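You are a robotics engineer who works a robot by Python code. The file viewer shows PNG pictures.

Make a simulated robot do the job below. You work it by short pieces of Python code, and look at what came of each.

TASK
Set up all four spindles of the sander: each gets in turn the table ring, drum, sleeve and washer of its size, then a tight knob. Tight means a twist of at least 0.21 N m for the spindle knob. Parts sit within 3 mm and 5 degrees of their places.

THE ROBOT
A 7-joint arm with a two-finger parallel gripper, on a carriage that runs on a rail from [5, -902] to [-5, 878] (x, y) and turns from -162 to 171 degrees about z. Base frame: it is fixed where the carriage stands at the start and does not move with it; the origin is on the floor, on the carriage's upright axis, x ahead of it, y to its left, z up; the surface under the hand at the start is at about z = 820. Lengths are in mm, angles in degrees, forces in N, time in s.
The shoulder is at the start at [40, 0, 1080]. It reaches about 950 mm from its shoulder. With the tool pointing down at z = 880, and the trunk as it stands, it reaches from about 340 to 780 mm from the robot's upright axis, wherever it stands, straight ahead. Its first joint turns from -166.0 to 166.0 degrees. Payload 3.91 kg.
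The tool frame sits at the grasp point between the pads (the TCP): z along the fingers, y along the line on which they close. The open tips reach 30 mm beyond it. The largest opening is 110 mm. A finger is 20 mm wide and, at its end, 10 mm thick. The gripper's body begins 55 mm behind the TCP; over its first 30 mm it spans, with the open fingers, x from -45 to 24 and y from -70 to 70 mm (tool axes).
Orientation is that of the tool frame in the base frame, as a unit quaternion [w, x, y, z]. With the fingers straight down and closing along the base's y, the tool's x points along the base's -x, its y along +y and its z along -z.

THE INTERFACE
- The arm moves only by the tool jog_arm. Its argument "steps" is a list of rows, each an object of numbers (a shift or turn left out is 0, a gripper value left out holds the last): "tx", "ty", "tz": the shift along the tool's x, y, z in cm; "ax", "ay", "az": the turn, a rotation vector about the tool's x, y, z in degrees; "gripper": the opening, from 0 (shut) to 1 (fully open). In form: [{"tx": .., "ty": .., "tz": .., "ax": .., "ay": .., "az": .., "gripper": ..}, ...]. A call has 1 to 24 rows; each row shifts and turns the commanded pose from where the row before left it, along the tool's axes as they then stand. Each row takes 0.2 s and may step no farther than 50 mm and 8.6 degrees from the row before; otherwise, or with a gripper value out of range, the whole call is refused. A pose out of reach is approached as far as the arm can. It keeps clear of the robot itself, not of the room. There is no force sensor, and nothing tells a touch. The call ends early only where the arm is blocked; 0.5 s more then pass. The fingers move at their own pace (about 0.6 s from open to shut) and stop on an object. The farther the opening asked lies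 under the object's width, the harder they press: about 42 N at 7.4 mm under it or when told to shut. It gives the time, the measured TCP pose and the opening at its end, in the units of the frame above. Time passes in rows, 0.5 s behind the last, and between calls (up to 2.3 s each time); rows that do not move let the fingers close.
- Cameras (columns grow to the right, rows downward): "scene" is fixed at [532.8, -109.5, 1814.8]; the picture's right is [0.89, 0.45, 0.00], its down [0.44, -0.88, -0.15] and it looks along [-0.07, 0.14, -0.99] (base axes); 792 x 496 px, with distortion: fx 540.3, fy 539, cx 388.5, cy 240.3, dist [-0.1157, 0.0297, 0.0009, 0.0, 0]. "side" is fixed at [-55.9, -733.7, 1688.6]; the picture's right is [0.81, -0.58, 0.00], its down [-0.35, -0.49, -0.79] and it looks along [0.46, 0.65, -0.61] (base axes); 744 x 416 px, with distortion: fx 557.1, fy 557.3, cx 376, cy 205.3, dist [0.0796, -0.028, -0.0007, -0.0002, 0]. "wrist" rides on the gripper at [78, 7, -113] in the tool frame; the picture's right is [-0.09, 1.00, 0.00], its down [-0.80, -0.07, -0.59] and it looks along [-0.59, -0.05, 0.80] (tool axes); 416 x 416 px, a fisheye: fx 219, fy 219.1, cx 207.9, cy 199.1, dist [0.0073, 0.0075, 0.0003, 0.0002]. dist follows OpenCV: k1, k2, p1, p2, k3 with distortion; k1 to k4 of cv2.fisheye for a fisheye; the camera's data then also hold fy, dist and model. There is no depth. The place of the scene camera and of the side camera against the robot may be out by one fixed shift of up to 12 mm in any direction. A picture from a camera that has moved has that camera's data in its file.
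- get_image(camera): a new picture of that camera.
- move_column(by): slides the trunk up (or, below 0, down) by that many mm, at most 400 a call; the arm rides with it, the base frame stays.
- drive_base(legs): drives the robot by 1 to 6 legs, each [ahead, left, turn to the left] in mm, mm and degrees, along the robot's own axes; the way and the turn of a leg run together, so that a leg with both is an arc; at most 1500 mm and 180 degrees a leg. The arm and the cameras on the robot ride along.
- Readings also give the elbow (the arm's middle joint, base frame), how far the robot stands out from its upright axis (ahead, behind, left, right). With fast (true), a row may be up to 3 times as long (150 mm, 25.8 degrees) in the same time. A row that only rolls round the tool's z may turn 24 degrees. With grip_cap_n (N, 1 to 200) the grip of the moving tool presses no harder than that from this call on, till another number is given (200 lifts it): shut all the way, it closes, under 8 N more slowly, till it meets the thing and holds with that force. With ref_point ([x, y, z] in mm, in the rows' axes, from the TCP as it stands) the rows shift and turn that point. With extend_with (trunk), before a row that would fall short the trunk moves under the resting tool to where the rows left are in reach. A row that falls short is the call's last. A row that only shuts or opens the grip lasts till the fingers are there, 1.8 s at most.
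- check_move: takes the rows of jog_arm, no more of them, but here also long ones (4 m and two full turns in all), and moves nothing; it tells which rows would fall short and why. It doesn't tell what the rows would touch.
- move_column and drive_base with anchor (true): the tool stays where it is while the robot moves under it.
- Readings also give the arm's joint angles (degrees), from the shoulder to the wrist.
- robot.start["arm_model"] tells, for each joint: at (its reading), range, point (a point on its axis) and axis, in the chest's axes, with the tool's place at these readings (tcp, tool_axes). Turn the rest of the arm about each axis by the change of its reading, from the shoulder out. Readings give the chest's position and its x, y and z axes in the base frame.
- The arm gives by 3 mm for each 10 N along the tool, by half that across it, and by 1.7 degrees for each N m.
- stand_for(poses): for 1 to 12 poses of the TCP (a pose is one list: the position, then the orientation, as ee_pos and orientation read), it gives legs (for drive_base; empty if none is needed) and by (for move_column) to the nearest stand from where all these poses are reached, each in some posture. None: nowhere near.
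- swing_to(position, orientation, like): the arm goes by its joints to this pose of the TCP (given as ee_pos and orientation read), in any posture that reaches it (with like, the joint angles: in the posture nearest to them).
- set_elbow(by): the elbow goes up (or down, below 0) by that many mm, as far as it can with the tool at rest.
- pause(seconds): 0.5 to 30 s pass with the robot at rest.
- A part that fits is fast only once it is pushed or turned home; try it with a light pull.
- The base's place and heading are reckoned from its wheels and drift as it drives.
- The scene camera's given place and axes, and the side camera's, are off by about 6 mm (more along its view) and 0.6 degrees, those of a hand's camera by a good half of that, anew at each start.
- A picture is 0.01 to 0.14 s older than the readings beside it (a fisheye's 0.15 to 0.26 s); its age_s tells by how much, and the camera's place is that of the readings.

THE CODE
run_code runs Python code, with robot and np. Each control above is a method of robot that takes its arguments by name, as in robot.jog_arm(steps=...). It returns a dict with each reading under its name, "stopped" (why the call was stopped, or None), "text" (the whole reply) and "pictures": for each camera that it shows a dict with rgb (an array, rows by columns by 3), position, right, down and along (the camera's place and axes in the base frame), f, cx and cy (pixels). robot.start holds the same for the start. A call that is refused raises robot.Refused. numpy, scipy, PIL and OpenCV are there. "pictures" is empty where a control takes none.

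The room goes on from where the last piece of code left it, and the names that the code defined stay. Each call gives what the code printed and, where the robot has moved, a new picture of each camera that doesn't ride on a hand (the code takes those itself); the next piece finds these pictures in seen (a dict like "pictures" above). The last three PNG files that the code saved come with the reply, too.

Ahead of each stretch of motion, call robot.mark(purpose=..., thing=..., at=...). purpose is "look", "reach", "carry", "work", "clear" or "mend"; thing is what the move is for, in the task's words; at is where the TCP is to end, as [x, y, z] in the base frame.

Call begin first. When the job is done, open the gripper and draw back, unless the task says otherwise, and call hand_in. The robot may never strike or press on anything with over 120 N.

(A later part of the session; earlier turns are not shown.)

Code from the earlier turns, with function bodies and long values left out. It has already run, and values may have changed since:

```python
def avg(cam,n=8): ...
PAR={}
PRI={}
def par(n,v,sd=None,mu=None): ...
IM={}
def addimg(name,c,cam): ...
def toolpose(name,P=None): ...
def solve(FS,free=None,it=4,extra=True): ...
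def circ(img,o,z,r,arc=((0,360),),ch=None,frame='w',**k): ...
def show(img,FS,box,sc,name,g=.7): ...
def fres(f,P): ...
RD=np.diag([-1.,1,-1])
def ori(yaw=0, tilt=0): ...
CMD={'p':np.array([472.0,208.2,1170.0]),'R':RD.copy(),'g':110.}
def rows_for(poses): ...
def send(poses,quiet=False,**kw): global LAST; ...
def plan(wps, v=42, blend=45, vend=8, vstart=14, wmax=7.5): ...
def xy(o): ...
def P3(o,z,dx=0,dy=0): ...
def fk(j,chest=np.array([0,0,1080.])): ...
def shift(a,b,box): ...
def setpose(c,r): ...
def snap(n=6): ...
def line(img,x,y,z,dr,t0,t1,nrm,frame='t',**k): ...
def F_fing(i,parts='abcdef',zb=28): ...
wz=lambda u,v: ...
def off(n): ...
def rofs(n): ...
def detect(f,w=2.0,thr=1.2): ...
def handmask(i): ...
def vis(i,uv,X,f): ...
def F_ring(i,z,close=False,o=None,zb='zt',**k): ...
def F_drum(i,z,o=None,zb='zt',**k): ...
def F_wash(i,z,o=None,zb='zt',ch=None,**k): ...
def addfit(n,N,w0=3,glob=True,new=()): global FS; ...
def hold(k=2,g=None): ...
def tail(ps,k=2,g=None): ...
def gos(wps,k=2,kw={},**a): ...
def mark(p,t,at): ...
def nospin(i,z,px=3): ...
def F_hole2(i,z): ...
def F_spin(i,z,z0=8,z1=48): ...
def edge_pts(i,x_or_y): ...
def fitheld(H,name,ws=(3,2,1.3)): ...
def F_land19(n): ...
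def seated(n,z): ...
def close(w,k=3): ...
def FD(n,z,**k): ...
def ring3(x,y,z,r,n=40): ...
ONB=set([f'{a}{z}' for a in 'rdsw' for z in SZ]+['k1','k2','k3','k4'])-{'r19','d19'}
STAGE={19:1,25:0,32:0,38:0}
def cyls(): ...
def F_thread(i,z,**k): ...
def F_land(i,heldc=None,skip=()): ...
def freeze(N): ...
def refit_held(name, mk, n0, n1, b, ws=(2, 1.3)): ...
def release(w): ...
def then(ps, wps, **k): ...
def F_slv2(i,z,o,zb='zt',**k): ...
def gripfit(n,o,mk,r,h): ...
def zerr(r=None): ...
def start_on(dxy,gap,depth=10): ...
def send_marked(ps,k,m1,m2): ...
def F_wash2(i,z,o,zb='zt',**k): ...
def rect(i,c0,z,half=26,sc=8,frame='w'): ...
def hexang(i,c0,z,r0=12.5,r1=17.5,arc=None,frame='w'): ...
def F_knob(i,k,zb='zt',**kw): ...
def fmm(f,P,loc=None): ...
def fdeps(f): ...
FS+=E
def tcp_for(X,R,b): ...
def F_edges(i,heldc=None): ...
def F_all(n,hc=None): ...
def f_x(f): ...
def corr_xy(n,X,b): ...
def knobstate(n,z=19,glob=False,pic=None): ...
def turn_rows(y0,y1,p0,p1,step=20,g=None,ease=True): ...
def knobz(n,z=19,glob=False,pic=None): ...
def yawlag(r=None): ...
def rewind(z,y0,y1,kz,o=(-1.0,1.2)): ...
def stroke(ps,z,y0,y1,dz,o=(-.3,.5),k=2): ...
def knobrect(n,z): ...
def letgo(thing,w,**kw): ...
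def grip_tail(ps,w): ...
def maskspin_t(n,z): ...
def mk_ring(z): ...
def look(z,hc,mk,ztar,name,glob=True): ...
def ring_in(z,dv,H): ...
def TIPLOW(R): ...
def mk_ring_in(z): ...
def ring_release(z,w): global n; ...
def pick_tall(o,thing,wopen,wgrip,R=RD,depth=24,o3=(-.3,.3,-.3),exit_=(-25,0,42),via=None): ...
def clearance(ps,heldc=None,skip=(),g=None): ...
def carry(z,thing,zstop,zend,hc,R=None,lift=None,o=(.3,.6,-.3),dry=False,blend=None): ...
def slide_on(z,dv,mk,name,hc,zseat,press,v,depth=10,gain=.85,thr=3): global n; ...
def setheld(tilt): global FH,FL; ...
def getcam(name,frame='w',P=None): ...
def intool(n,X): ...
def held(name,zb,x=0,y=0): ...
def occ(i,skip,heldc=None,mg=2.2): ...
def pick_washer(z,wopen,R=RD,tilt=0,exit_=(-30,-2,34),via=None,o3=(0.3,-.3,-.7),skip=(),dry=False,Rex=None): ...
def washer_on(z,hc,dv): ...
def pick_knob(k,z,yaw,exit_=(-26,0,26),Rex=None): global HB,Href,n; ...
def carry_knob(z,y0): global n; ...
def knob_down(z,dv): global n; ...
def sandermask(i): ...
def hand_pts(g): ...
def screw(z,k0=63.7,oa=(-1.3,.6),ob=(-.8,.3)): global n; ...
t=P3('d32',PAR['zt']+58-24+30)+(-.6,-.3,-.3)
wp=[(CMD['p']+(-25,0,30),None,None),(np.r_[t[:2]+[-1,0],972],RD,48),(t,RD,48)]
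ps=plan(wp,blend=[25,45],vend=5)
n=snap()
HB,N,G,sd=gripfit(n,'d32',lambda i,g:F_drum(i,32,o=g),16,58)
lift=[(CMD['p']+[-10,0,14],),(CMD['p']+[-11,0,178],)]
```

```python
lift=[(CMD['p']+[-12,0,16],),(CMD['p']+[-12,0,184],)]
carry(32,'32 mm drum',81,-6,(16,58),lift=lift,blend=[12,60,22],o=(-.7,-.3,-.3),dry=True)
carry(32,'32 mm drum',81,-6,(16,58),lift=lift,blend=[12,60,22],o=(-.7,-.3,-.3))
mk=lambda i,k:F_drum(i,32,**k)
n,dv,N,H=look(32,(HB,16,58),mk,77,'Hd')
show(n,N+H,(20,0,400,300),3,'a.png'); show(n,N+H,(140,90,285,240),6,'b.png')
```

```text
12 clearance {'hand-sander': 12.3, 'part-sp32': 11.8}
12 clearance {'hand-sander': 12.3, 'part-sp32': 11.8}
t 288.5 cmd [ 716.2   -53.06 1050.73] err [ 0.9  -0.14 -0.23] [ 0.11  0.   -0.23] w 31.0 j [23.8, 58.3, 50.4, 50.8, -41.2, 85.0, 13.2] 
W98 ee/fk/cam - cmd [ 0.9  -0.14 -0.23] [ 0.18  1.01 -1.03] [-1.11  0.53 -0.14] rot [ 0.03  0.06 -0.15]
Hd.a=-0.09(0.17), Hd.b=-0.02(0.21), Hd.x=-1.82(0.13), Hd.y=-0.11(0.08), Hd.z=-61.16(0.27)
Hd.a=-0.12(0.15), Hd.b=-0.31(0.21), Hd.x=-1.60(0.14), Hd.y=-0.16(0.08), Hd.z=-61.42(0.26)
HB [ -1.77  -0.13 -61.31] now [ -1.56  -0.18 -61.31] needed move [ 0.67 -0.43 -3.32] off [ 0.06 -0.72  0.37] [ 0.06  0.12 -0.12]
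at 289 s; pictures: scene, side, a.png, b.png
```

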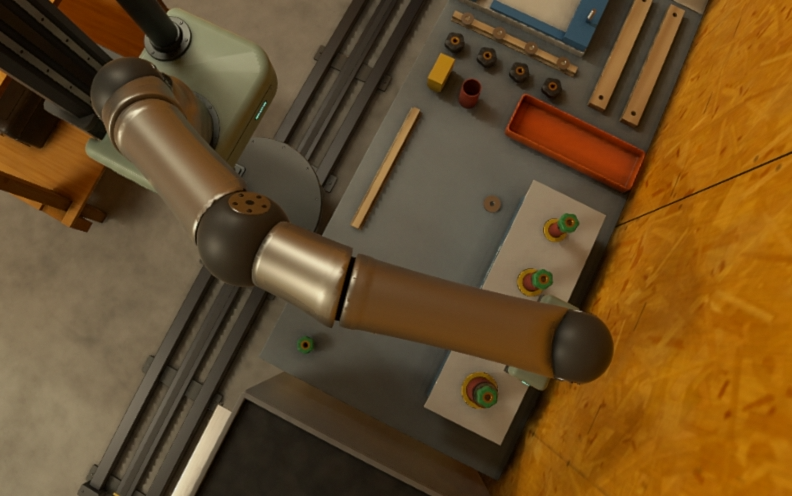

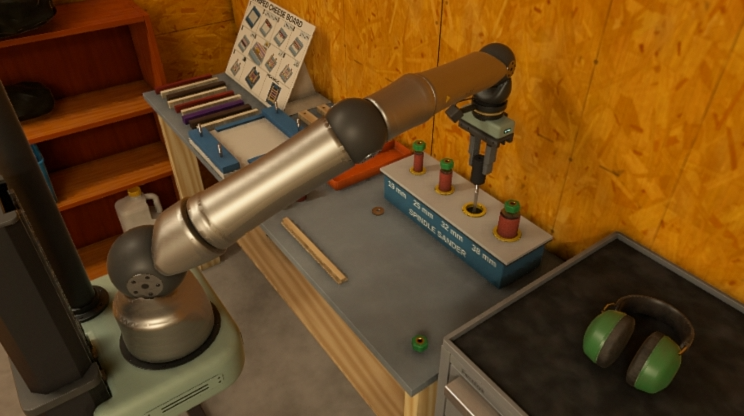

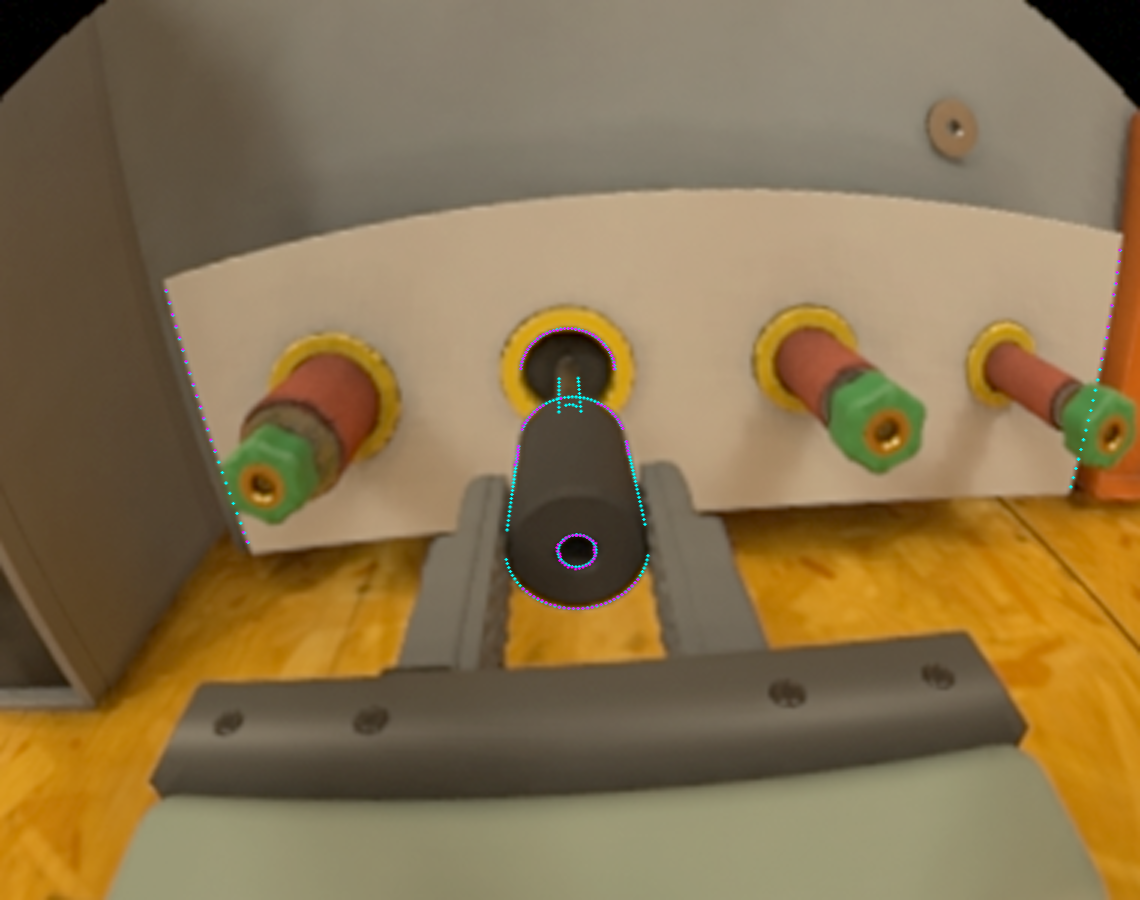

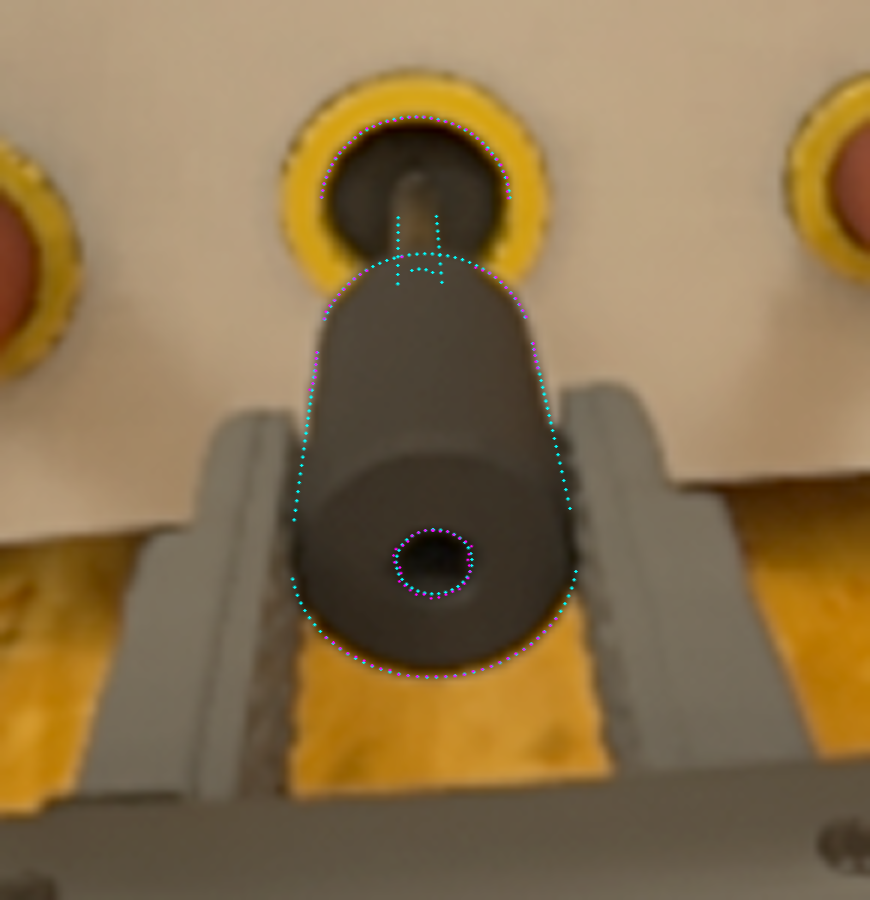

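```python
ok=slide_on(32,dv,mk,'Hd',(16,58),-6,2.2,18,gain=.75); print(ok)
```

```text
t 289.6 cmd [ 716.71  -53.38 1037.41] err [0.99 0.78 1.49] [-0.11  0.23 -0.23] w 31.0 j [23.7, 59.1, 49.9, 51.1, -41.3, 84.1, 13.3] 
W99 ee/fk/cam - cmd [0.99 0.78 1.49] [1.17 0.89 0.23] [-0.53  0.25  0.06] rot [-0.11  0.3  -0.18]
Hd.a=-0.12(0.15), Hd.b=-0.31(0.21), Hd.x=-1.60(0.14), Hd.y=-0.16(0.08), Hd.z=-61.42(0.26)
Hd.a=-0.12(0.15), Hd.b=-0.33(0.22), Hd.x=-1.57(0.15), Hd.y=-0.16(0.07), Hd.z=-61.41(0.26)
z error 0.8624544136596342
t 291.3 cmd [716.71 -53.38 961.84] err [1.89 1.28 3.16] [ 0.    0.   -0.11] w 31.0 j [25.2, 63.1, 49.2, 57.1, -44.1, 76.0, 15.9] 
W100 ee/fk/cam - cmd [1.89 1.28 3.16] [1.44 1.28 1.43] [-1.22 -0.21  4.22] rot [ 0.    0.11 -0.13]
seat minus part bottom [-1.07 -0.13 -0.63] off [-1.38 -0.79 -2.82]
True
at 291 s; pictures: scene, side, a.png
```

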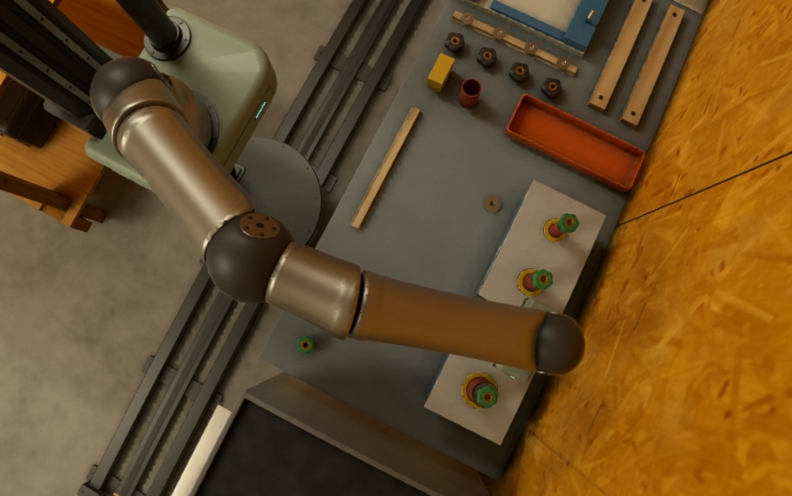

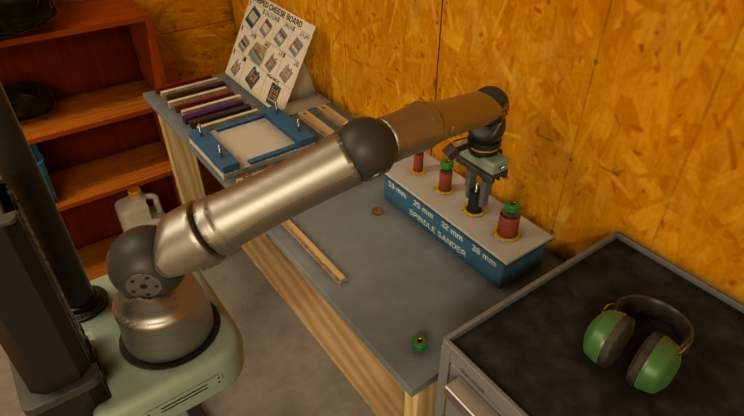

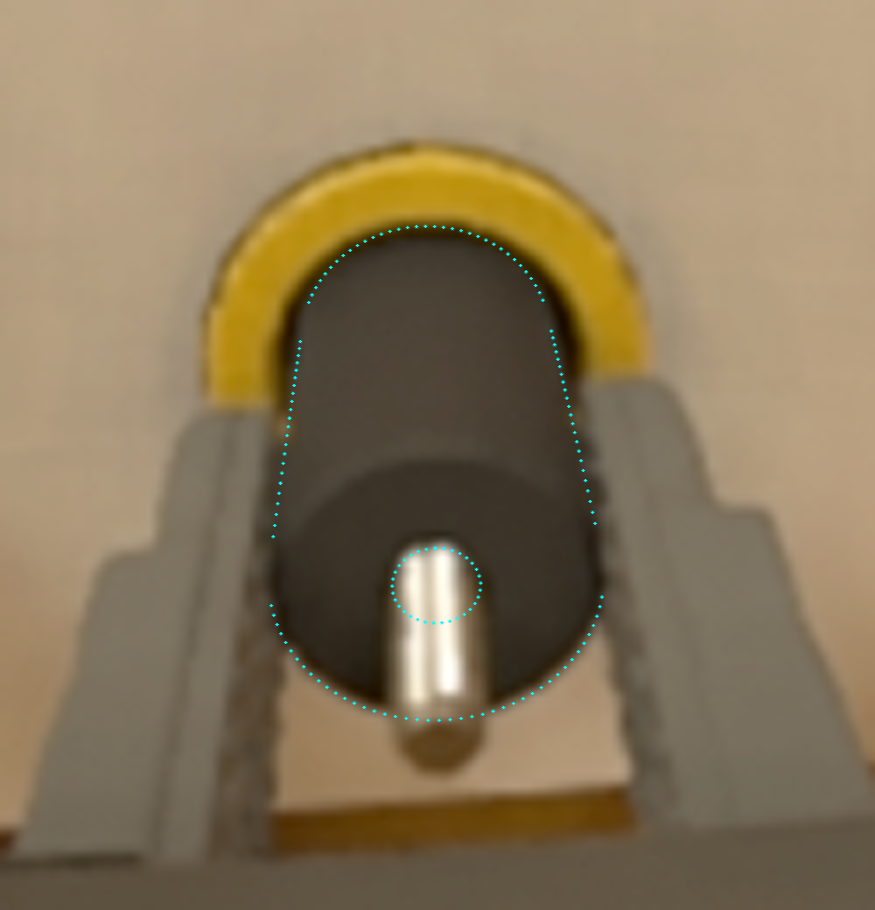

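```python
STAGE[32]=2
t=P3('s32',PAR['zt']+58-22+30)+(-.3,.3,-.3); print(t,PAR['so32'])
wp=[(CMD['p']+(-40,0,26),None,None),(np.r_[t[:2],972],RD,52),(t,RD,52)]
g0=CMD['g']; CMD['g']=52.
ps=plan(wp,blend=[30,50],vend=5); cl=clearance(ps); CMD['g']=g0
print(len(ps),cl)
for p,R,g in ps: print(p.round(1),g)
```

```text
[471.24 330.68 885.75] 18.21114023580896
16 {'hand-s32': 7.5, 'hand-st32': 7.5}
[700.5 -53.4 972.3] None
[675.6 -43.8 984.8] None
[653.9 -10.8 986.1] None
[634.3  25.9 984.6] None
[614.7  62.5 983.1] None
[595.1  99.2 981.5] None
[575.4 135.9 980. ] None
[555.8 172.6 978.5] None
[536.2 209.3 977. ] None
[516.5 246.  975.5] None
[496.9 282.7 974. ] None
[479.1 316.  963.6] None
[471.8 329.7 936. ] None
[471.2 330.7 911.4] None
[471.2 330.7 894.6] None
[471.2 330.7 885.7] None
at 291 s; pictures: none, as the robot has not moved
```

```python
letgo('32 mm drum',52)
ps=plan(wp,blend=[30,50],vend=5)
mark('reach','32 mm sleeve',t)
send(grip_tail(ps,31.5))
n=snap(); ONB.discard('s32'); HB,N,G,sd=gripfit(n,'s32',lambda i,g:F_slv2(i,32,g),18,58); Href=n
show(n,N+G,(60,20,360,300),3,'a.png'); show(n,G,(140,90,285,240),6,'b.png')
```

```text
t 296.4 cmd [471.24 330.68 885.75] err [2.56 3.92 0.75] [0. 0. 0.] w 35.4 j [-5.9, 52.2, 46.2, 96.8, -46.4, 52.1, 71.5] 
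W101 ee/fk/cam - cmd [2.56 3.92 0.75] [ 2.48  3.79 -1.  ] [1.   2.69 1.53] rot [-0.07  0.06 -0.1 ]
bottom in hand [ -2.18  -3.56 -65.83] off [-2.4  -3.71 -0.13] [-0.05  0.06 -0.1 ] [np.float64(0.02), np.float64(0.03), np.float64(0.01), np.float64(-0.03)]
at 296 s; pictures: scene, side, a.png, b.png
```

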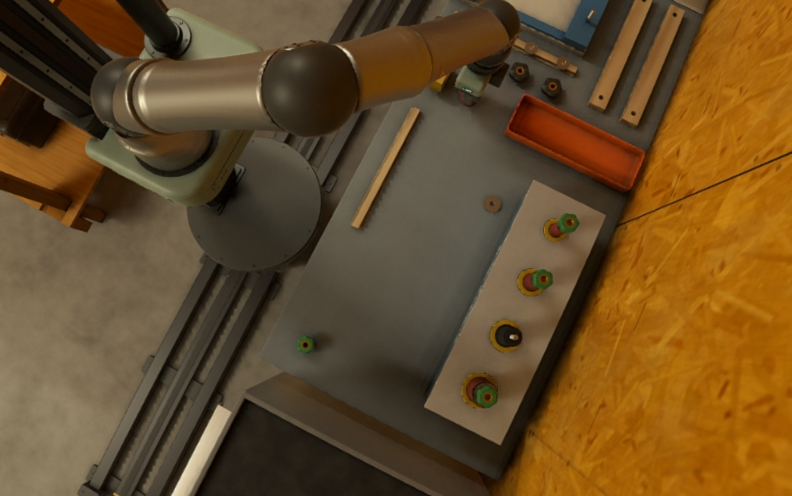

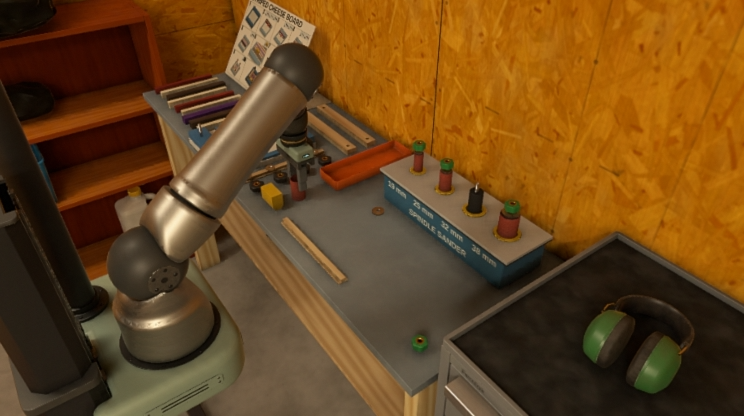

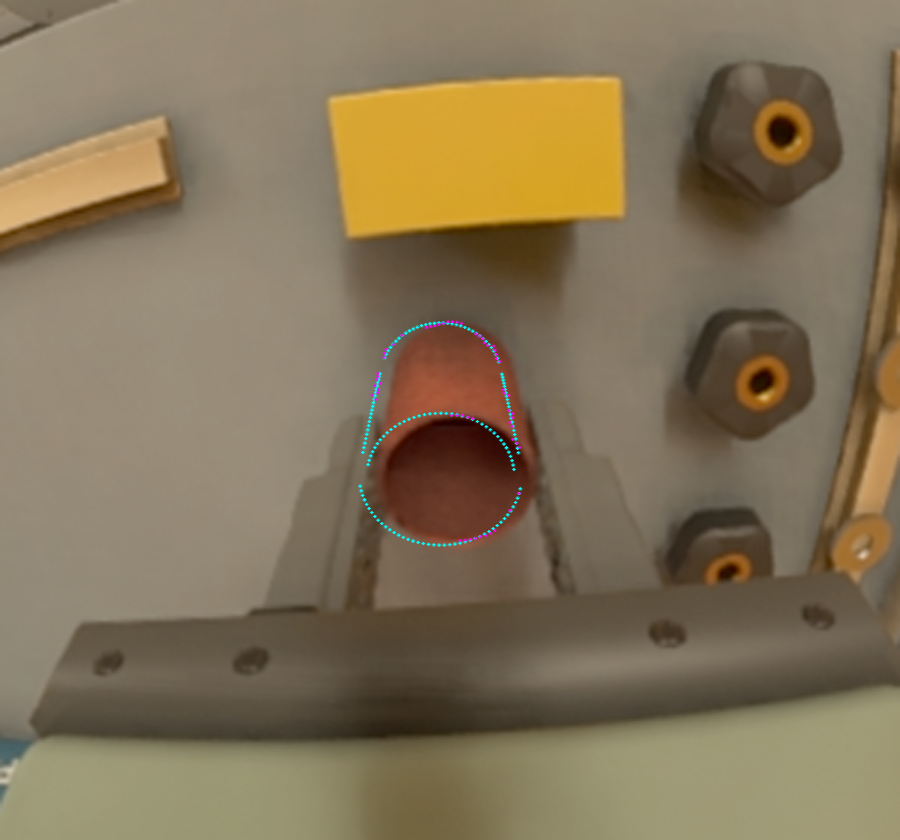

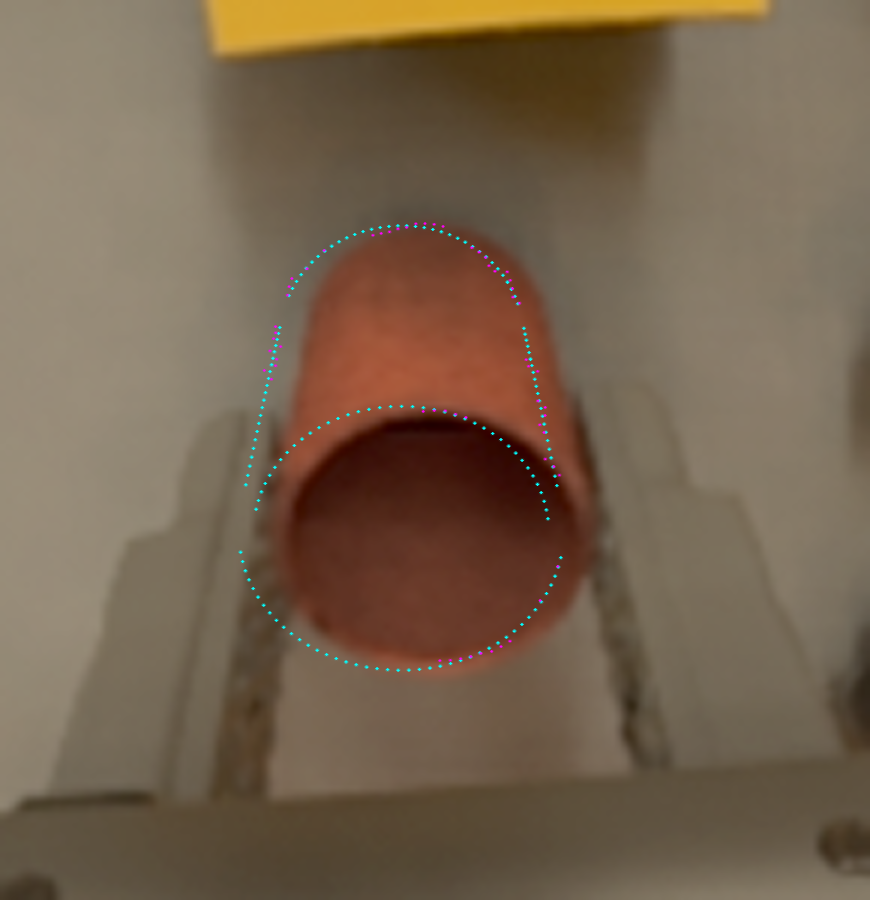

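```python
ids={id(f) for f in G}; FS[:]=[f for f in FS if id(f) not in ids]
g='gs32'; p_,R_=toolpose(n); print(p_)
par(g+'.x',p_[0]-1.5,2.5); par(g+'.y',p_[1],1.5); PAR[g+'.x']=p_[0]-1.5; PAR[g+'.y']=p_[1]
G=F_slv2(n,32,g)
for w_ in (3,3,2,1.3):
    for f in G: detect(f,w_)
    solve(G,lambda k:k.startswith(g+'.'),it=2,extra=False)
FS.extend(G); sd=solve(FS,it=2)
for f in G: detect(f,1.2)
sd=solve(FS,it=1)
HB=intool(n,P3(g,PAR['zt'])); print(HB,off(n),rofs(n),[ (len(f['uv']),np.mean(fres(f,PAR)).round(2),np.std(fres(f,PAR)).round(2)) for f in G if len(f['uv'])>2])
show(n,G,(140,90,285,240),6,'b.png')
```

```text
[473.64 334.39 885.88]
[ -2.06   0.23 -65.4 ] [-2.41 -3.72  0.29] [-0.17  0.03 -0.1 ] [(9, np.float64(-0.0), np.float64(0.19)), (35, np.float64(0.06), np.float64(0.19)), (16, np.float64(-0.05), np.float64(0.14)), (28, np.float64(-0.01), np.float64(0.18))]
at 296 s; pictures: b.png
```

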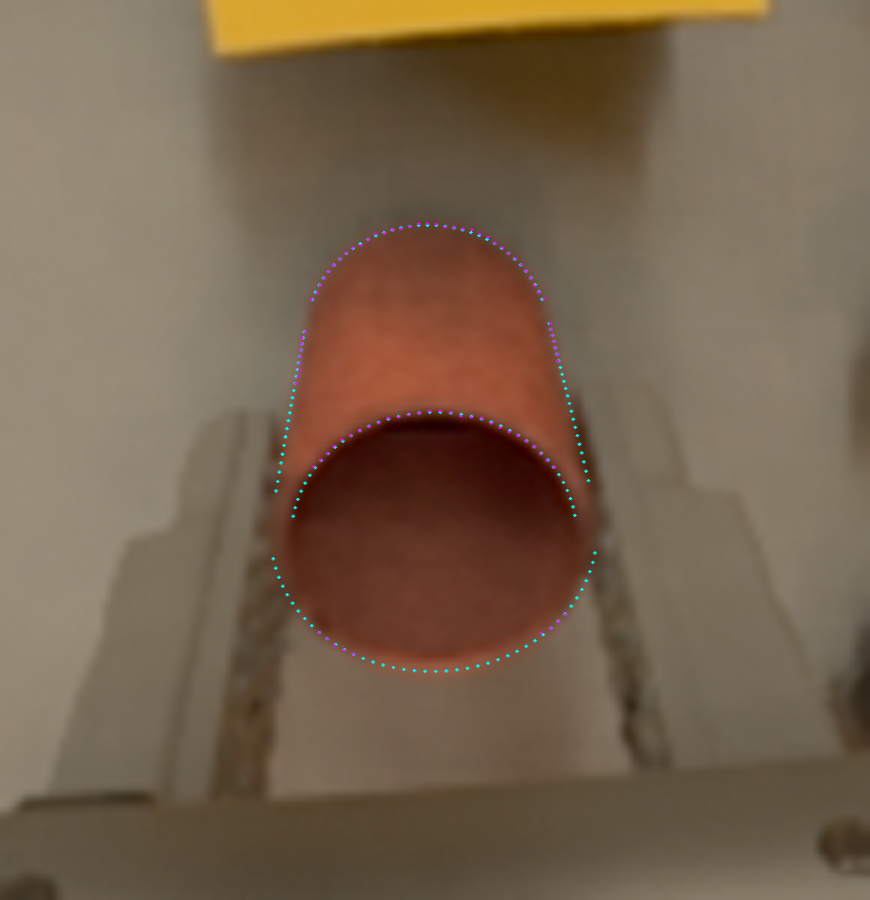

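```python
lift=[(CMD['p']+[10,-16,160],)]
carry(32,'32 mm sleeve',58,-6,(18,58),lift=lift,o=(-.6,.0,-.3),dry=True)
carry(32,'32 mm sleeve',58,-6,(18,58),o=(-.6,.0,-.3),dry=True)
```

```text
20 clearance {'part-sp32': 13.4, 'part-st32': 1.7}
20 clearance {'part-sp32': 13.4, 'part-st32': 1.7}
at 296 s; pictures: none, as the robot has not moved
```

```python
carry(32,'32 mm sleeve',58,-6,(18,58),lift=lift,o=(-.6,.0,-.3))
mk=lambda i,k:F_slv2(i,32,**k)
n,dv,N,H=look(32,(HB,18,58),mk,53,'Hs')
show(n,N+H,(20,0,400,300),3,'a.png'); show(n,N+H,(140,80,285,240),6,'b.png')
```

```text
20 clearance {'part-sp32': 13.4, 'part-st32': 1.7}
t 300.5 cmd [ 716.58  -53.11 1031.83] err [1.42 0.41 0.27] [0. 0. 0.] w 35.4 j [24.0, 59.3, 49.6, 52.2, -41.4, 82.7, 13.5] 
W102 ee/fk/cam - cmd [1.42 0.41 0.27] [ 1.73  0.01 -2.59] [-0.32 -0.83 -0.38] rot [-0.06  0.04 -0.07]
Hs.a=0.31(0.13), Hs.b=0.01(0.13), Hs.x=-2.11(0.13), Hs.y=0.30(0.08), Hs.z=-65.38(0.21)
Hs.a=0.27(0.13), Hs.b=0.31(0.14), Hs.x=-2.37(0.14), Hs.y=0.27(0.09), Hs.z=-65.31(0.21)
HB [ -2.06   0.23 -65.4 ] now [ -2.31   0.19 -65.4 ] needed move [-0.46  0.04 -3.63] off [-1.38 -0.07  1.07] [-0.06  0.06 -0.06]
at 301 s; pictures: scene, side, a.png, b.png
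```

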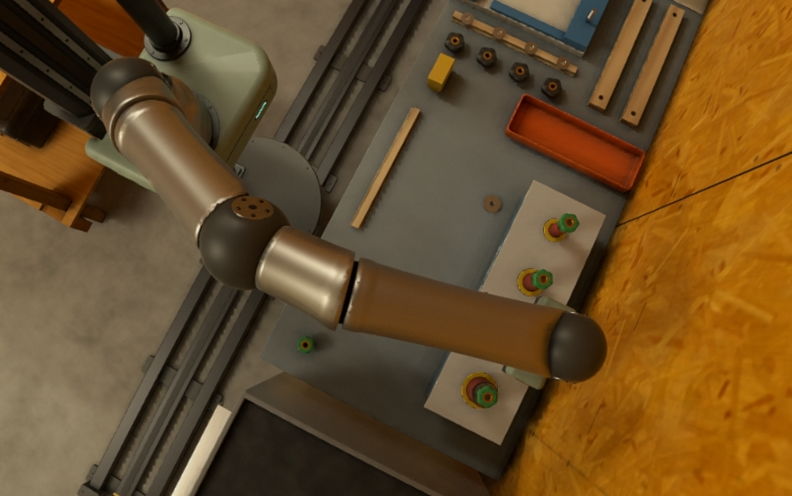

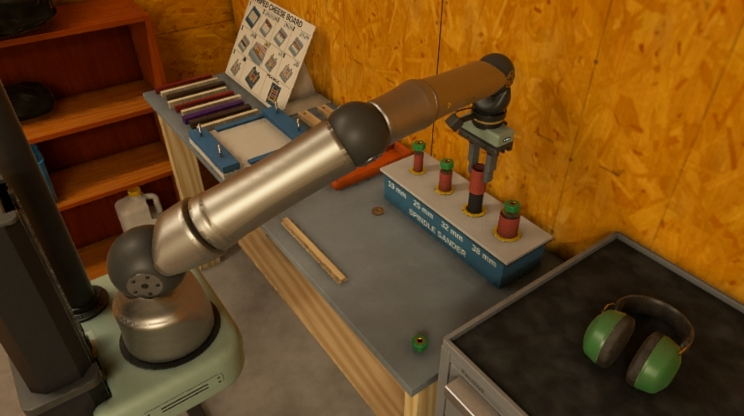

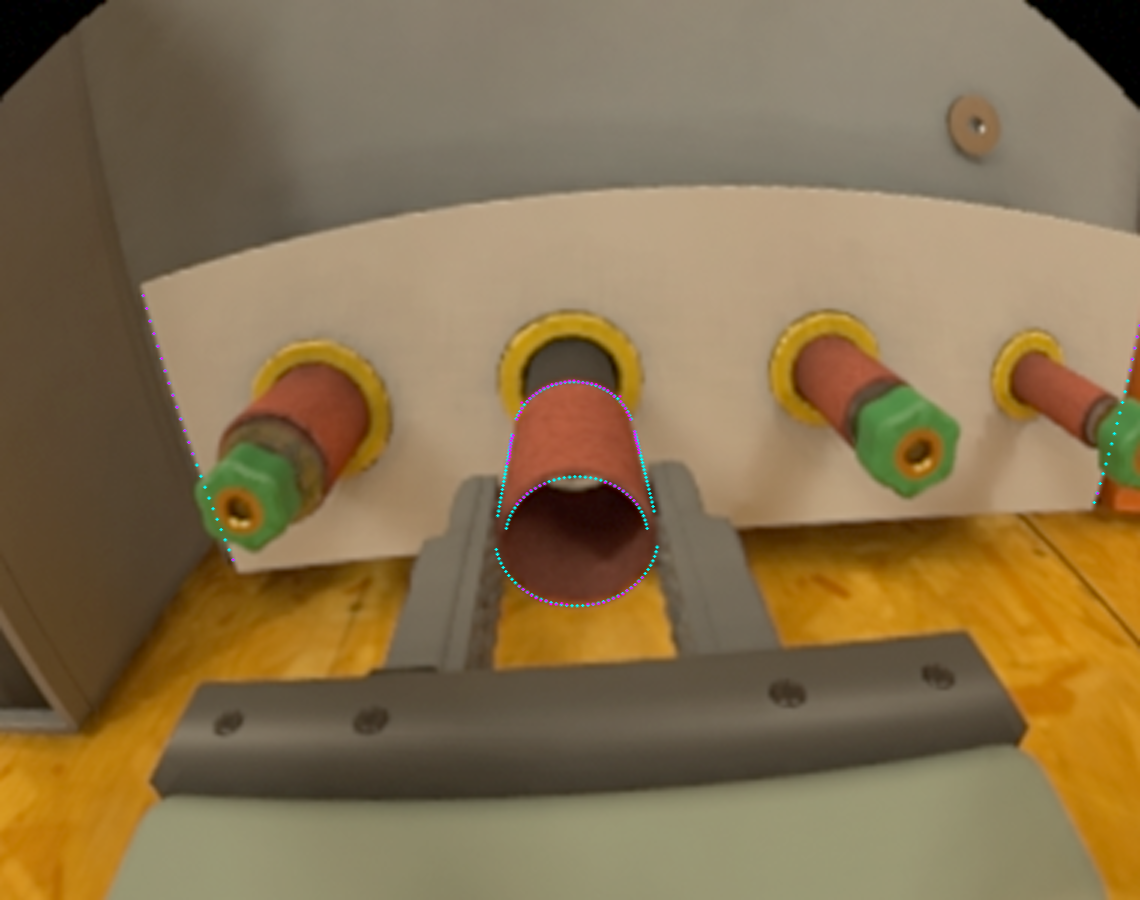

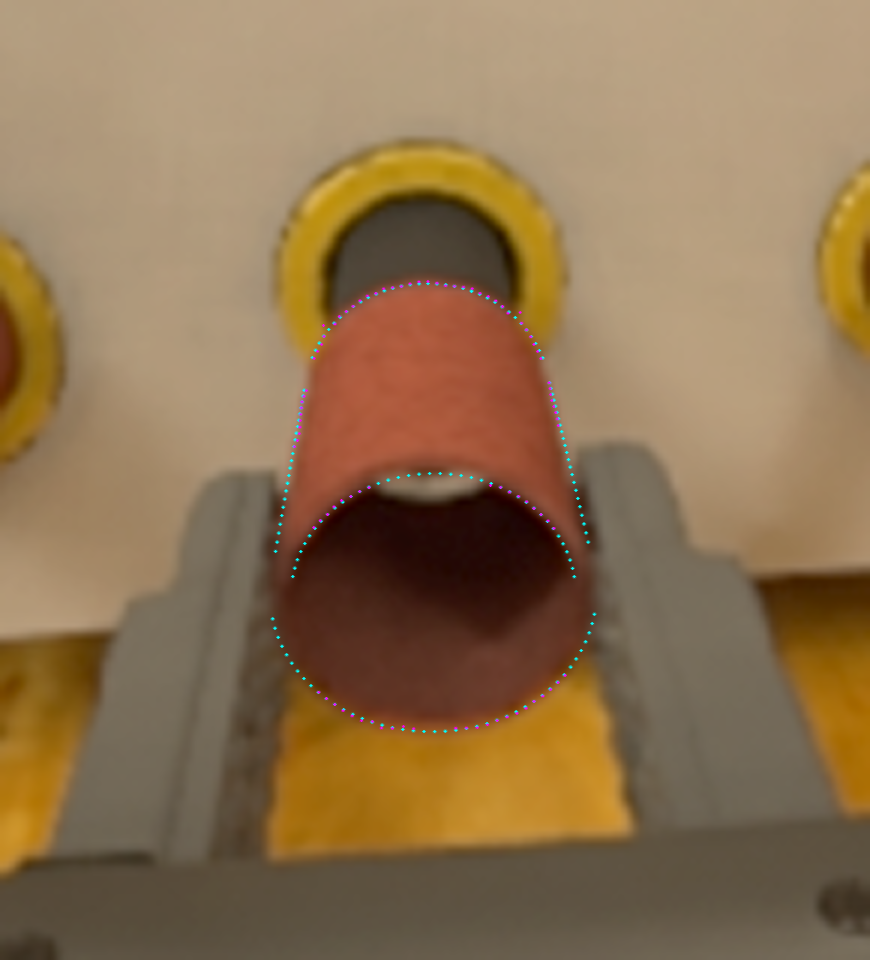

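```python
def F_rings(i,zs_=(19,25,32,38)):
    L=[]; c=getcam(i)
    for z in zs_:
        o=f'R{z}'; a=np.degrees(np.arctan2(*(c['position'][:2]-xy(o))[::-1]))%360
        L.append(circ(i,o,(o+'.z','hr'),f'ri{z}',((a-45,a+45),),'-Y') if z!=38 else circ(i,o,(o+'.z','hr'),f'ri{z}',((a-45,a+45),),'-Y'))
    return L
def F_outer(i,zs_=(19,25,32,38)):
    L=[]; c=getcam(i)
    for z in zs_:
        o=f'O{z}'
        if o+'.x' not in PAR: par(o+'.x',PAR[f'h{z}.x'],1.);par(o+'.y',PAR[f'h{z}.y'],1.);par(o+'.r',PAR[f'ro{z}'],1.)
        a=np.degrees(np.arctan2(*(c['position'][:2]-xy(o))[::-1]))%360
        L.append(circ(i,o,'zs',o+'.r',((a-85,a+85),),'+Y'))
    return L
Ls=[]
for i in ['W98','W99',n]:
    L=F_outer(i)
    for f in L: detect(f,2.5)
    Ls+=L
solve(Ls,lambda k:k.startswith('O'),it=2,extra=False)
for f in Ls: detect(f,1.5)
solve(Ls,lambda k:k.startswith('O'),it=2,extra=False)
for f in Ls:
    if len(f['uv'])>2: print(f['img'],f['o'],len(f['uv']),np.mean(fres(f,PAR)).round(2),np.std(fres(f,PAR)).round(2))
print({k:round(v,2) for k,v in PAR.items() if k.startswith('O')})
show(n,[f for f in Ls if f['img']==n],(60,80,400,200),3,'a.png'); show('W98',[f for f in Ls if f['img']=='W98'],(60,80,400,200),3,'b.png')
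```

```text
W98 O19 23 0.09 0.28
W98 O25 29 -0.18 0.52
W98 O32 23 0.07 0.29
W98 O38 22 0.04 0.49
W99 O19 22 0.03 0.54
W99 O25 31 0.03 0.62
W99 O32 21 -0.21 0.35
W99 O38 24 0.11 0.59
W102 O19 22 0.08 0.36
W102 O25 32 0.01 0.55
W102 O32 16 0.26 0.46
W102 O38 27 -0.37 0.56
{'O19.x': np.float64(714.12), 'O19.y': np.float64(147.36), 'O19.r': np.float64(20.08), 'O25.x': np.float64(714.76), 'O25.y': np.float64(46.9), 'O25.r': np.float64(23.01), 'O32.x': np.float64(715.83), 'O32.y': np.float64(-53.14), 'O32.r': np.float64(25.98), 'O38.x': np.float64(715.31), 'O38.y': np.float64(-153.89), 'O38.r': np.float64(30.08)}
at 301 s; pictures: a.png, b.png
```

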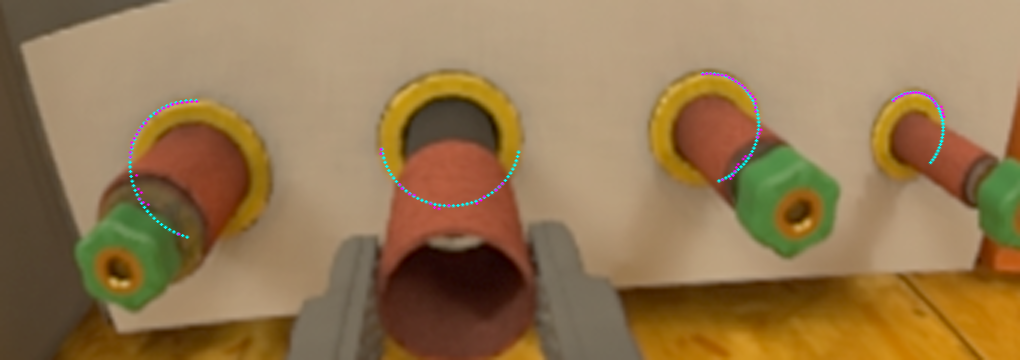

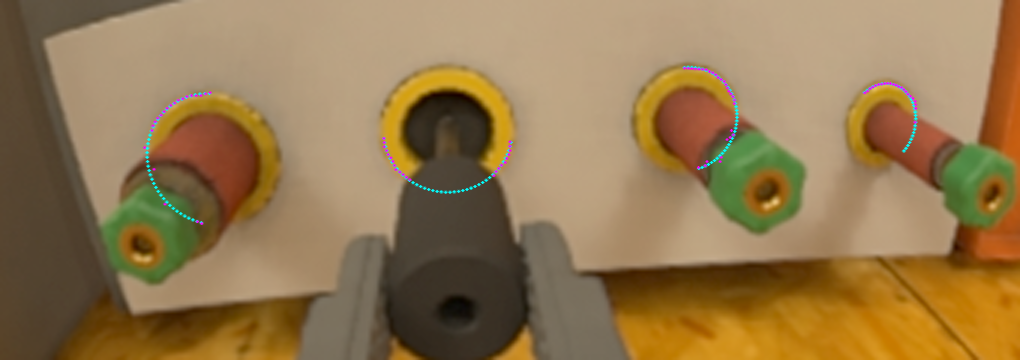

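```python
for k in [k for k in PAR if k.startswith('O')]: del PAR[k]; del PRI[k]
def F_outer(i,zs_=(19,25,32,38)):
    L=[]
    for z in zs_:
        o=f'O{z}'
        if o+'.x' not in PAR: par(o+'.x',PAR[f'h{z}.x'],.5);par(o+'.y',PAR[f'h{z}.y'],.5);par(o+'.r',PAR[f'ro{z}'],1.)
        L.append(circ(i,o,'zs',o+'.r',((-80,80),),'+Y'))
    return L
Ls=[]
for i in ['W98',n]:
    L=F_outer(i)
    for f in L: detect(f,2.5)
    Ls+=L
L98=[f for f in Ls if f['img']=='W98']; Ln=[f for f in Ls if f['img']==n]
solve(L98,lambda k:k.startswith('O'),it=2,extra=False)
for f in Ls: detect(f,1.5)
solve(L98,lambda k:k.startswith('O'),it=2,extra=False)
for f in Ls:
    if len(f['uv'])>2: print(f['img'],f['o'],len(f['uv']),np.mean(fres(f,PAR)).round(2),np.std(fres(f,PAR)).round(2))
print({k:round(v,2) for k,v in PAR.items() if k.startswith('O')})
solve(Ln+N,lambda k:k.startswith(n+'.'),it=3,extra=False)
for f in Ln: detect(f,1.3)
solve(Ln+N,lambda k:k.startswith(n+'.'),it=3,extra=False)
b=np.array([-2.31,.19,-65.4]); print(off(n),rofs(n),corr_xy(n,P3('h32',PAR['zs']+53),b))
show(n,Ln,(60,80,400,200),3,'a.png'); show('W98',L98,(60,80,400,200),3,'b.png')
```

```text
W98 O19 32 -0.01 0.26
W98 O25 39 -0.0 0.22
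W98 O32 40 -0.01 0.21
W98 O38 36 -0.14 0.46
W102 O19 34 -0.0 0.15
W102 O25 40 0.12 0.24
W102 O32 40 0.07 0.3
W102 O38 39 -0.1 0.45
{'O19.x': np.float64(713.77), 'O19.y': np.float64(147.39), 'O19.r': np.float64(19.63), 'O25.x': np.float64(714.53), 'O25.y': np.float64(47.24), 'O25.r': np.float64(22.63), 'O32.x': np.float64(715.18), 'O32.y': np.float64(-53.26), 'O32.r': np.float64(26.03), 'O38.x': np.float64(714.87), 'O38.y': np.float64(-153.73), 'O38.r': np.float64(29.35)}
[-1.36 -0.26  1.06] [-0.09  0.06 -0.06] [-0.44 -0.11 -3.65]
at 301 s; pictures: a.png, b.png
```

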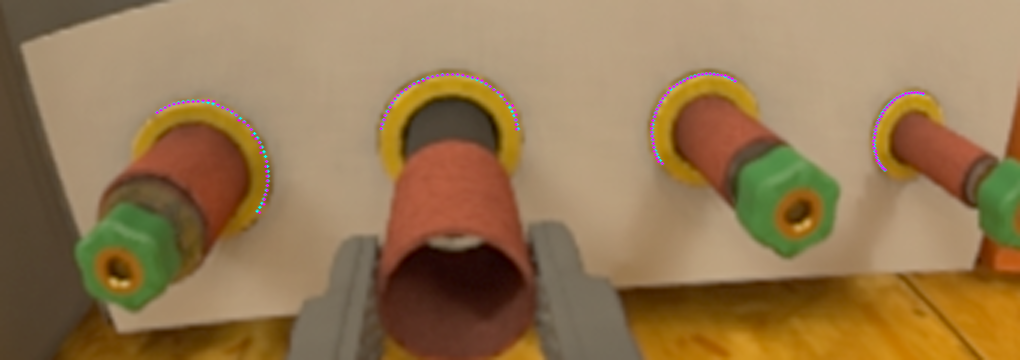

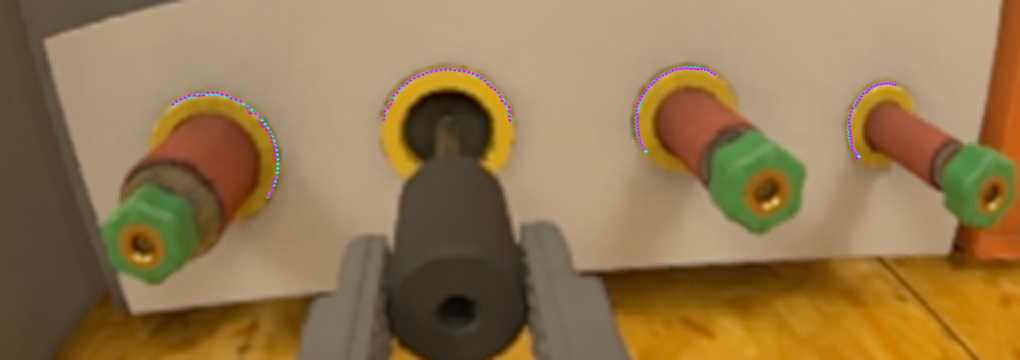

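```python
FS+=L98+Ln
dv=corr_xy(n,P3('h32',PAR['zs']+53),b)
ok=slide_on(32,dv,mk,'Hs',(18,58),-6,2.2,14,depth=9,gain=.72); print(ok)
```

```text
t 301.7 cmd [ 716.27  -53.19 1019.18] err [ 1.53  0.49 -0.98] [ 0.    0.   -0.11] w 35.4 j [25.1, 60.2, 51.3, 53.9, -43.3, 81.7, 14.7] 
W103 ee/fk/cam - cmd [ 1.53  0.49 -0.98] [ 0.52 -0.37 -1.97] [-1.49  1.24 -0.7 ] rot [-0.05  0.07 -0.1 ]
Hs.a=0.27(0.13), Hs.b=0.31(0.14), Hs.x=-2.37(0.14), Hs.y=0.27(0.09), Hs.z=-65.31(0.21)
Hs.a=0.17(0.15), Hs.b=0.20(0.13), Hs.x=-2.30(0.13), Hs.y=0.18(0.09), Hs.z=-65.25(0.22)
z error -1.4746824257783828
t 303.2 cmd [716.27 -53.19 965.93] err [1.53 1.39 3.77] [-0.11  0.   -0.11] w 35.4 j [25.1, 62.7, 49.1, 57.0, -43.9, 76.3, 15.9] 
W104 ee/fk/cam - cmd [1.53 1.39 3.77] [1.78 1.21 1.26] [-0.37  0.7   2.64] rot [-0.16  0.07 -0.18]
seat minus part bottom [-0.45 -1.05 -0.27] off [-1.45 -1.3  -2.47]
True
at 303 s; pictures: scene, side, a.png
```

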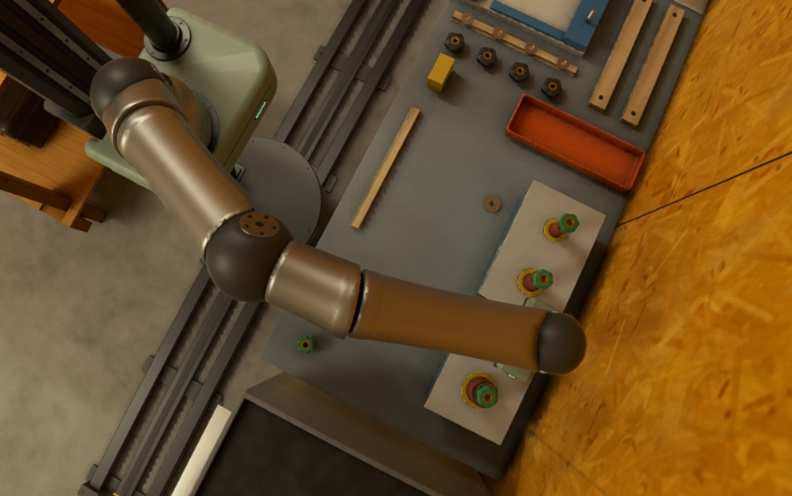

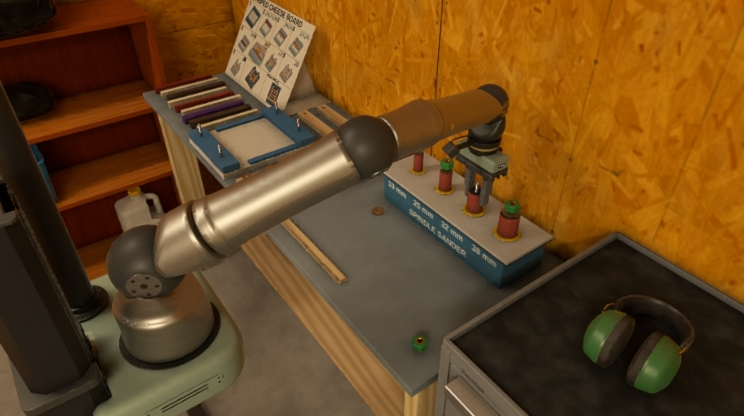

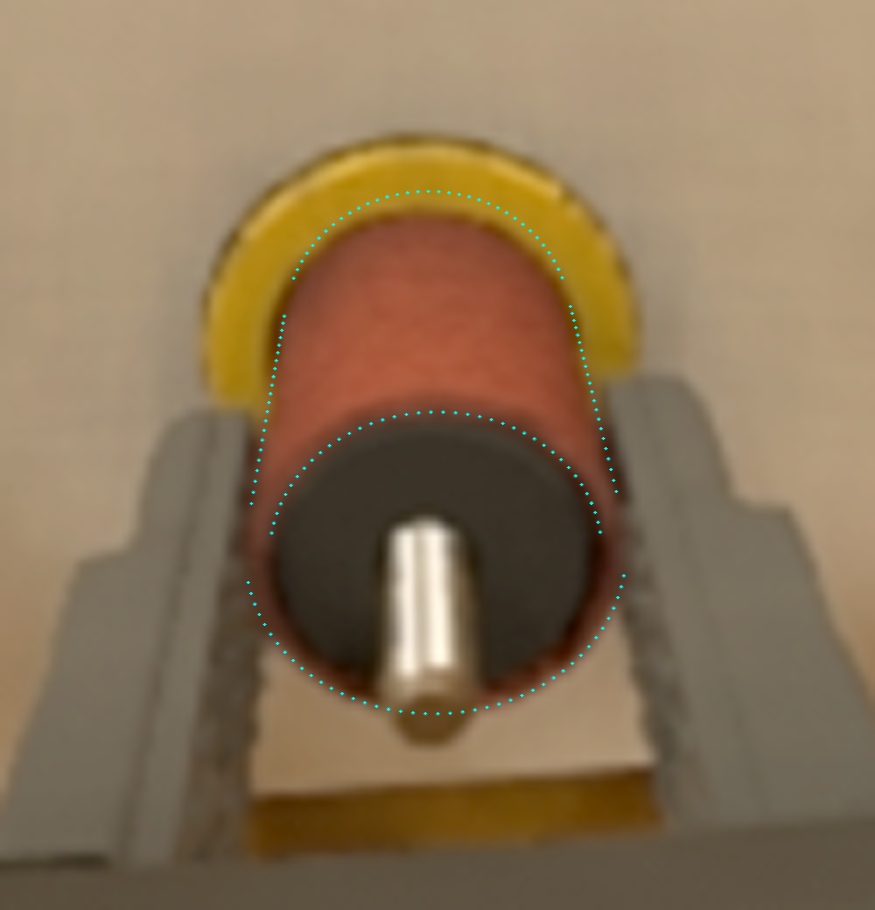

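```python
par('W32.x',PAR['w32.x'],3);par('W32.y',PAR['w32.y'],3)
Lw=[]
for i in ['W98','W102']:
    L=[circ(i,'W32',('zt',3.) if False else ('zt','hw'),'rw32',((100,260),),None)] if 'hw' in PAR else []
    Lw+=L
print([k for k in PAR if k.startswith('h') and '.' not in k])
```

```text
['hr', 'hd', 'hs', 'hw', 'hk', 'htip', 'hth']
at 303 s; pictures: none, as the robot has not moved
```

```python
Lw=[]
for i in ['W98','W102']:
    Lw+=[circ(i,'W32',('zt','hw'),'rw32',((60,300),),None,sd=.35)]
for w_ in (3,2,1.3):
    for f in Lw: detect(f,w_)
    sd=solve(Lw,lambda k:k.startswith('W32.'),extra=False)
print(xy('W32'),xy('w32'),[(len(f['uv']),np.std(fres(f,PAR)).round(2)) for f in Lw])
show('W98',Lw[:1],(310,20,370,70),10,'a.png')
# scene picture check: where was it before / now
c=addimg('S_w32',avg('scene',6),'scene')
g0=CMD['g']; CMD['g']=52.
for tilt in (0,4):
    pick_washer(32,44,R=ori(0,tilt),tilt=tilt,exit_=(-42,0,24),skip=['sp32','st32'],dry=True,via=[(np.r_[xy('w32')+[-4,-4],965],ori(0,tilt),44)])
CMD['g']=g0
```

```text
[602.3  162.69] [602.95 162.65] [(33, np.float64(0.38)), (35, np.float64(0.28))]
14 {'hand-sander': 0.6}
14 {'hand-sander': 4.5}
at 303 s; pictures: a.png
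```

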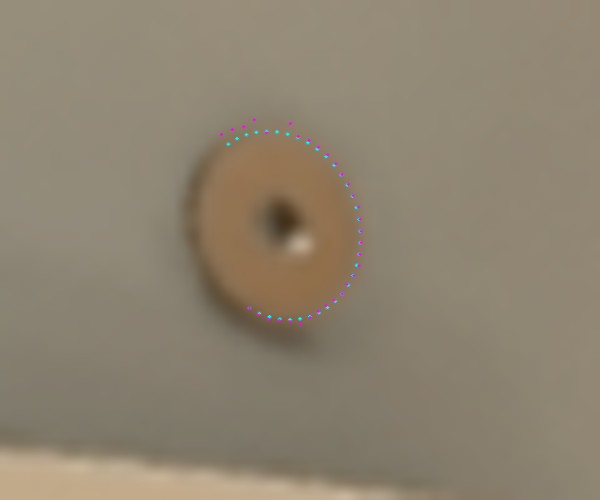

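```python
for k,c in IM.items():
    if 'cmd' in c and c['cmd'][0][2]<900:
        R_=c['cmd'][1]; print(k,c['cmd'][0].round(1),'tilt',np.degrees(np.arcsin(R_[0,2])).round(1),'landed',(-off(k)).round(1),'ee',(c['ee']-c['cmd'][0]).round(1))
```

```text
W3 [405.6 -75.1 855.7] tilt 0.0 landed [-0.7 -0.2  3.1] ee [-0.6 -1.3 -0.1]
W4 [405.6 -75.1 855.7] tilt 0.0 landed [-0.9 -1.2  0.3] ee [-0.6 -1.3 -0.1]
W5 [405.6 -75.1 855.7] tilt 0.0 landed [-0.4 -1.   0.4] ee [-0.6 -1.2  0.2]
W10 [521.6  65.  883.9] tilt 0.0 landed [ 1.1  0.3 -0.1] ee [ 1.2 -0.7 -0.9]
W14 [482.  120.9 885.8] tilt 0.0 landed [ 1.1 -1.7  0.5] ee [ 2.6 -1.8  0.3]
W18 [ 468.6 -109.   848.5] tilt 0.0 landed [-0.7  0.5  1. ] ee [-0.2 -0.4  2. ]
W19 [ 468.6 -109.   848.5] tilt 0.0 landed [-0.6  1.   1. ] ee [-0.1  0.1  2. ]
W23 [535.4 -85.3 853.9] tilt 0.0 landed [-0.2 -0.9  0.1] ee [ 0.2 -1.8  2.4]
W41 [507.5 186.3 853.6] tilt 0.0 landed [0.9 0.5 0.2] ee [ 1.1 -0.4  0.1]
W45 [615.5   5.4 883.4] tilt 0.0 landed [ 0.2  0.8 -0.1] ee [1.2 0.7 0.4]
W49 [ 628.  -172.6  883.6] tilt 15.0 landed [ 0.5 -0.4  0.5] ee [1.  0.1 2. ]
W54 [ 423.4 -158.4  849.3] tilt 0.0 landed [ 0.9 -0.2  0.1] ee [ 0.5 -0.7  1.2]
W55 [ 423.4 -158.4  849.3] tilt 0.0 landed [1.1 0.4 0.1] ee [ 0.5 -0.8  1.3]
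W59 [ 473.8 -158.7  855.1] tilt 0.0 landed [ 0.2  0.8 -1. ] ee [ 0.4  1.  -0.5]
W67 [607.4 171.4 856.1] tilt 3.0 landed [ 1.4 -0.3 -0.5] ee [1.1 0.9 1.1]
W68 [607.4 171.4 856.1] tilt 3.0 landed [ 1.2  0.3 -0.2] ee [0.6 0.6 1. ]
W72 [ 569.1 -149.   883.7] tilt 0.0 landed [ 0.3 -0.2 -1. ] ee [ 0.6 -0.2 -1. ]
W76 [541.5  -7.2 885.7] tilt 0.0 landed [0.3 2.  1.5] ee [-0.6  1.5  2.6]
W80 [625.9  85.9 850.2] tilt 12.0 landed [ 0.5 -0.7  0.3] ee [0.6 0.1 0.3]
W81 [625.9  85.9 850.2] tilt 12.0 landed [ 0.6 -0.1  0.4] ee [0.5 0.1 0.4]
W85 [ 515.4 -218.8  855. ] tilt 0.0 landed [ 2.5  1.  -0.2] ee [2.7 0.8 0.2]
W93 [454.   -6.  854.3] tilt 0.0 landed [ 1.   1.1 -0.5] ee [ 1.6  1.  -0.5]
W97 [625.6 -57.  883.7] tilt 0.0 landed [ 2.6  0.8 -2.4] ee [ 3.2  0.6 -0.3]
W101 [471.2 330.7 885.7] tilt 0.0 landed [ 2.4  3.7 -0.3] ee [2.6 3.9 0.8]
at 303 s; pictures: none, as the robot has not moved
```

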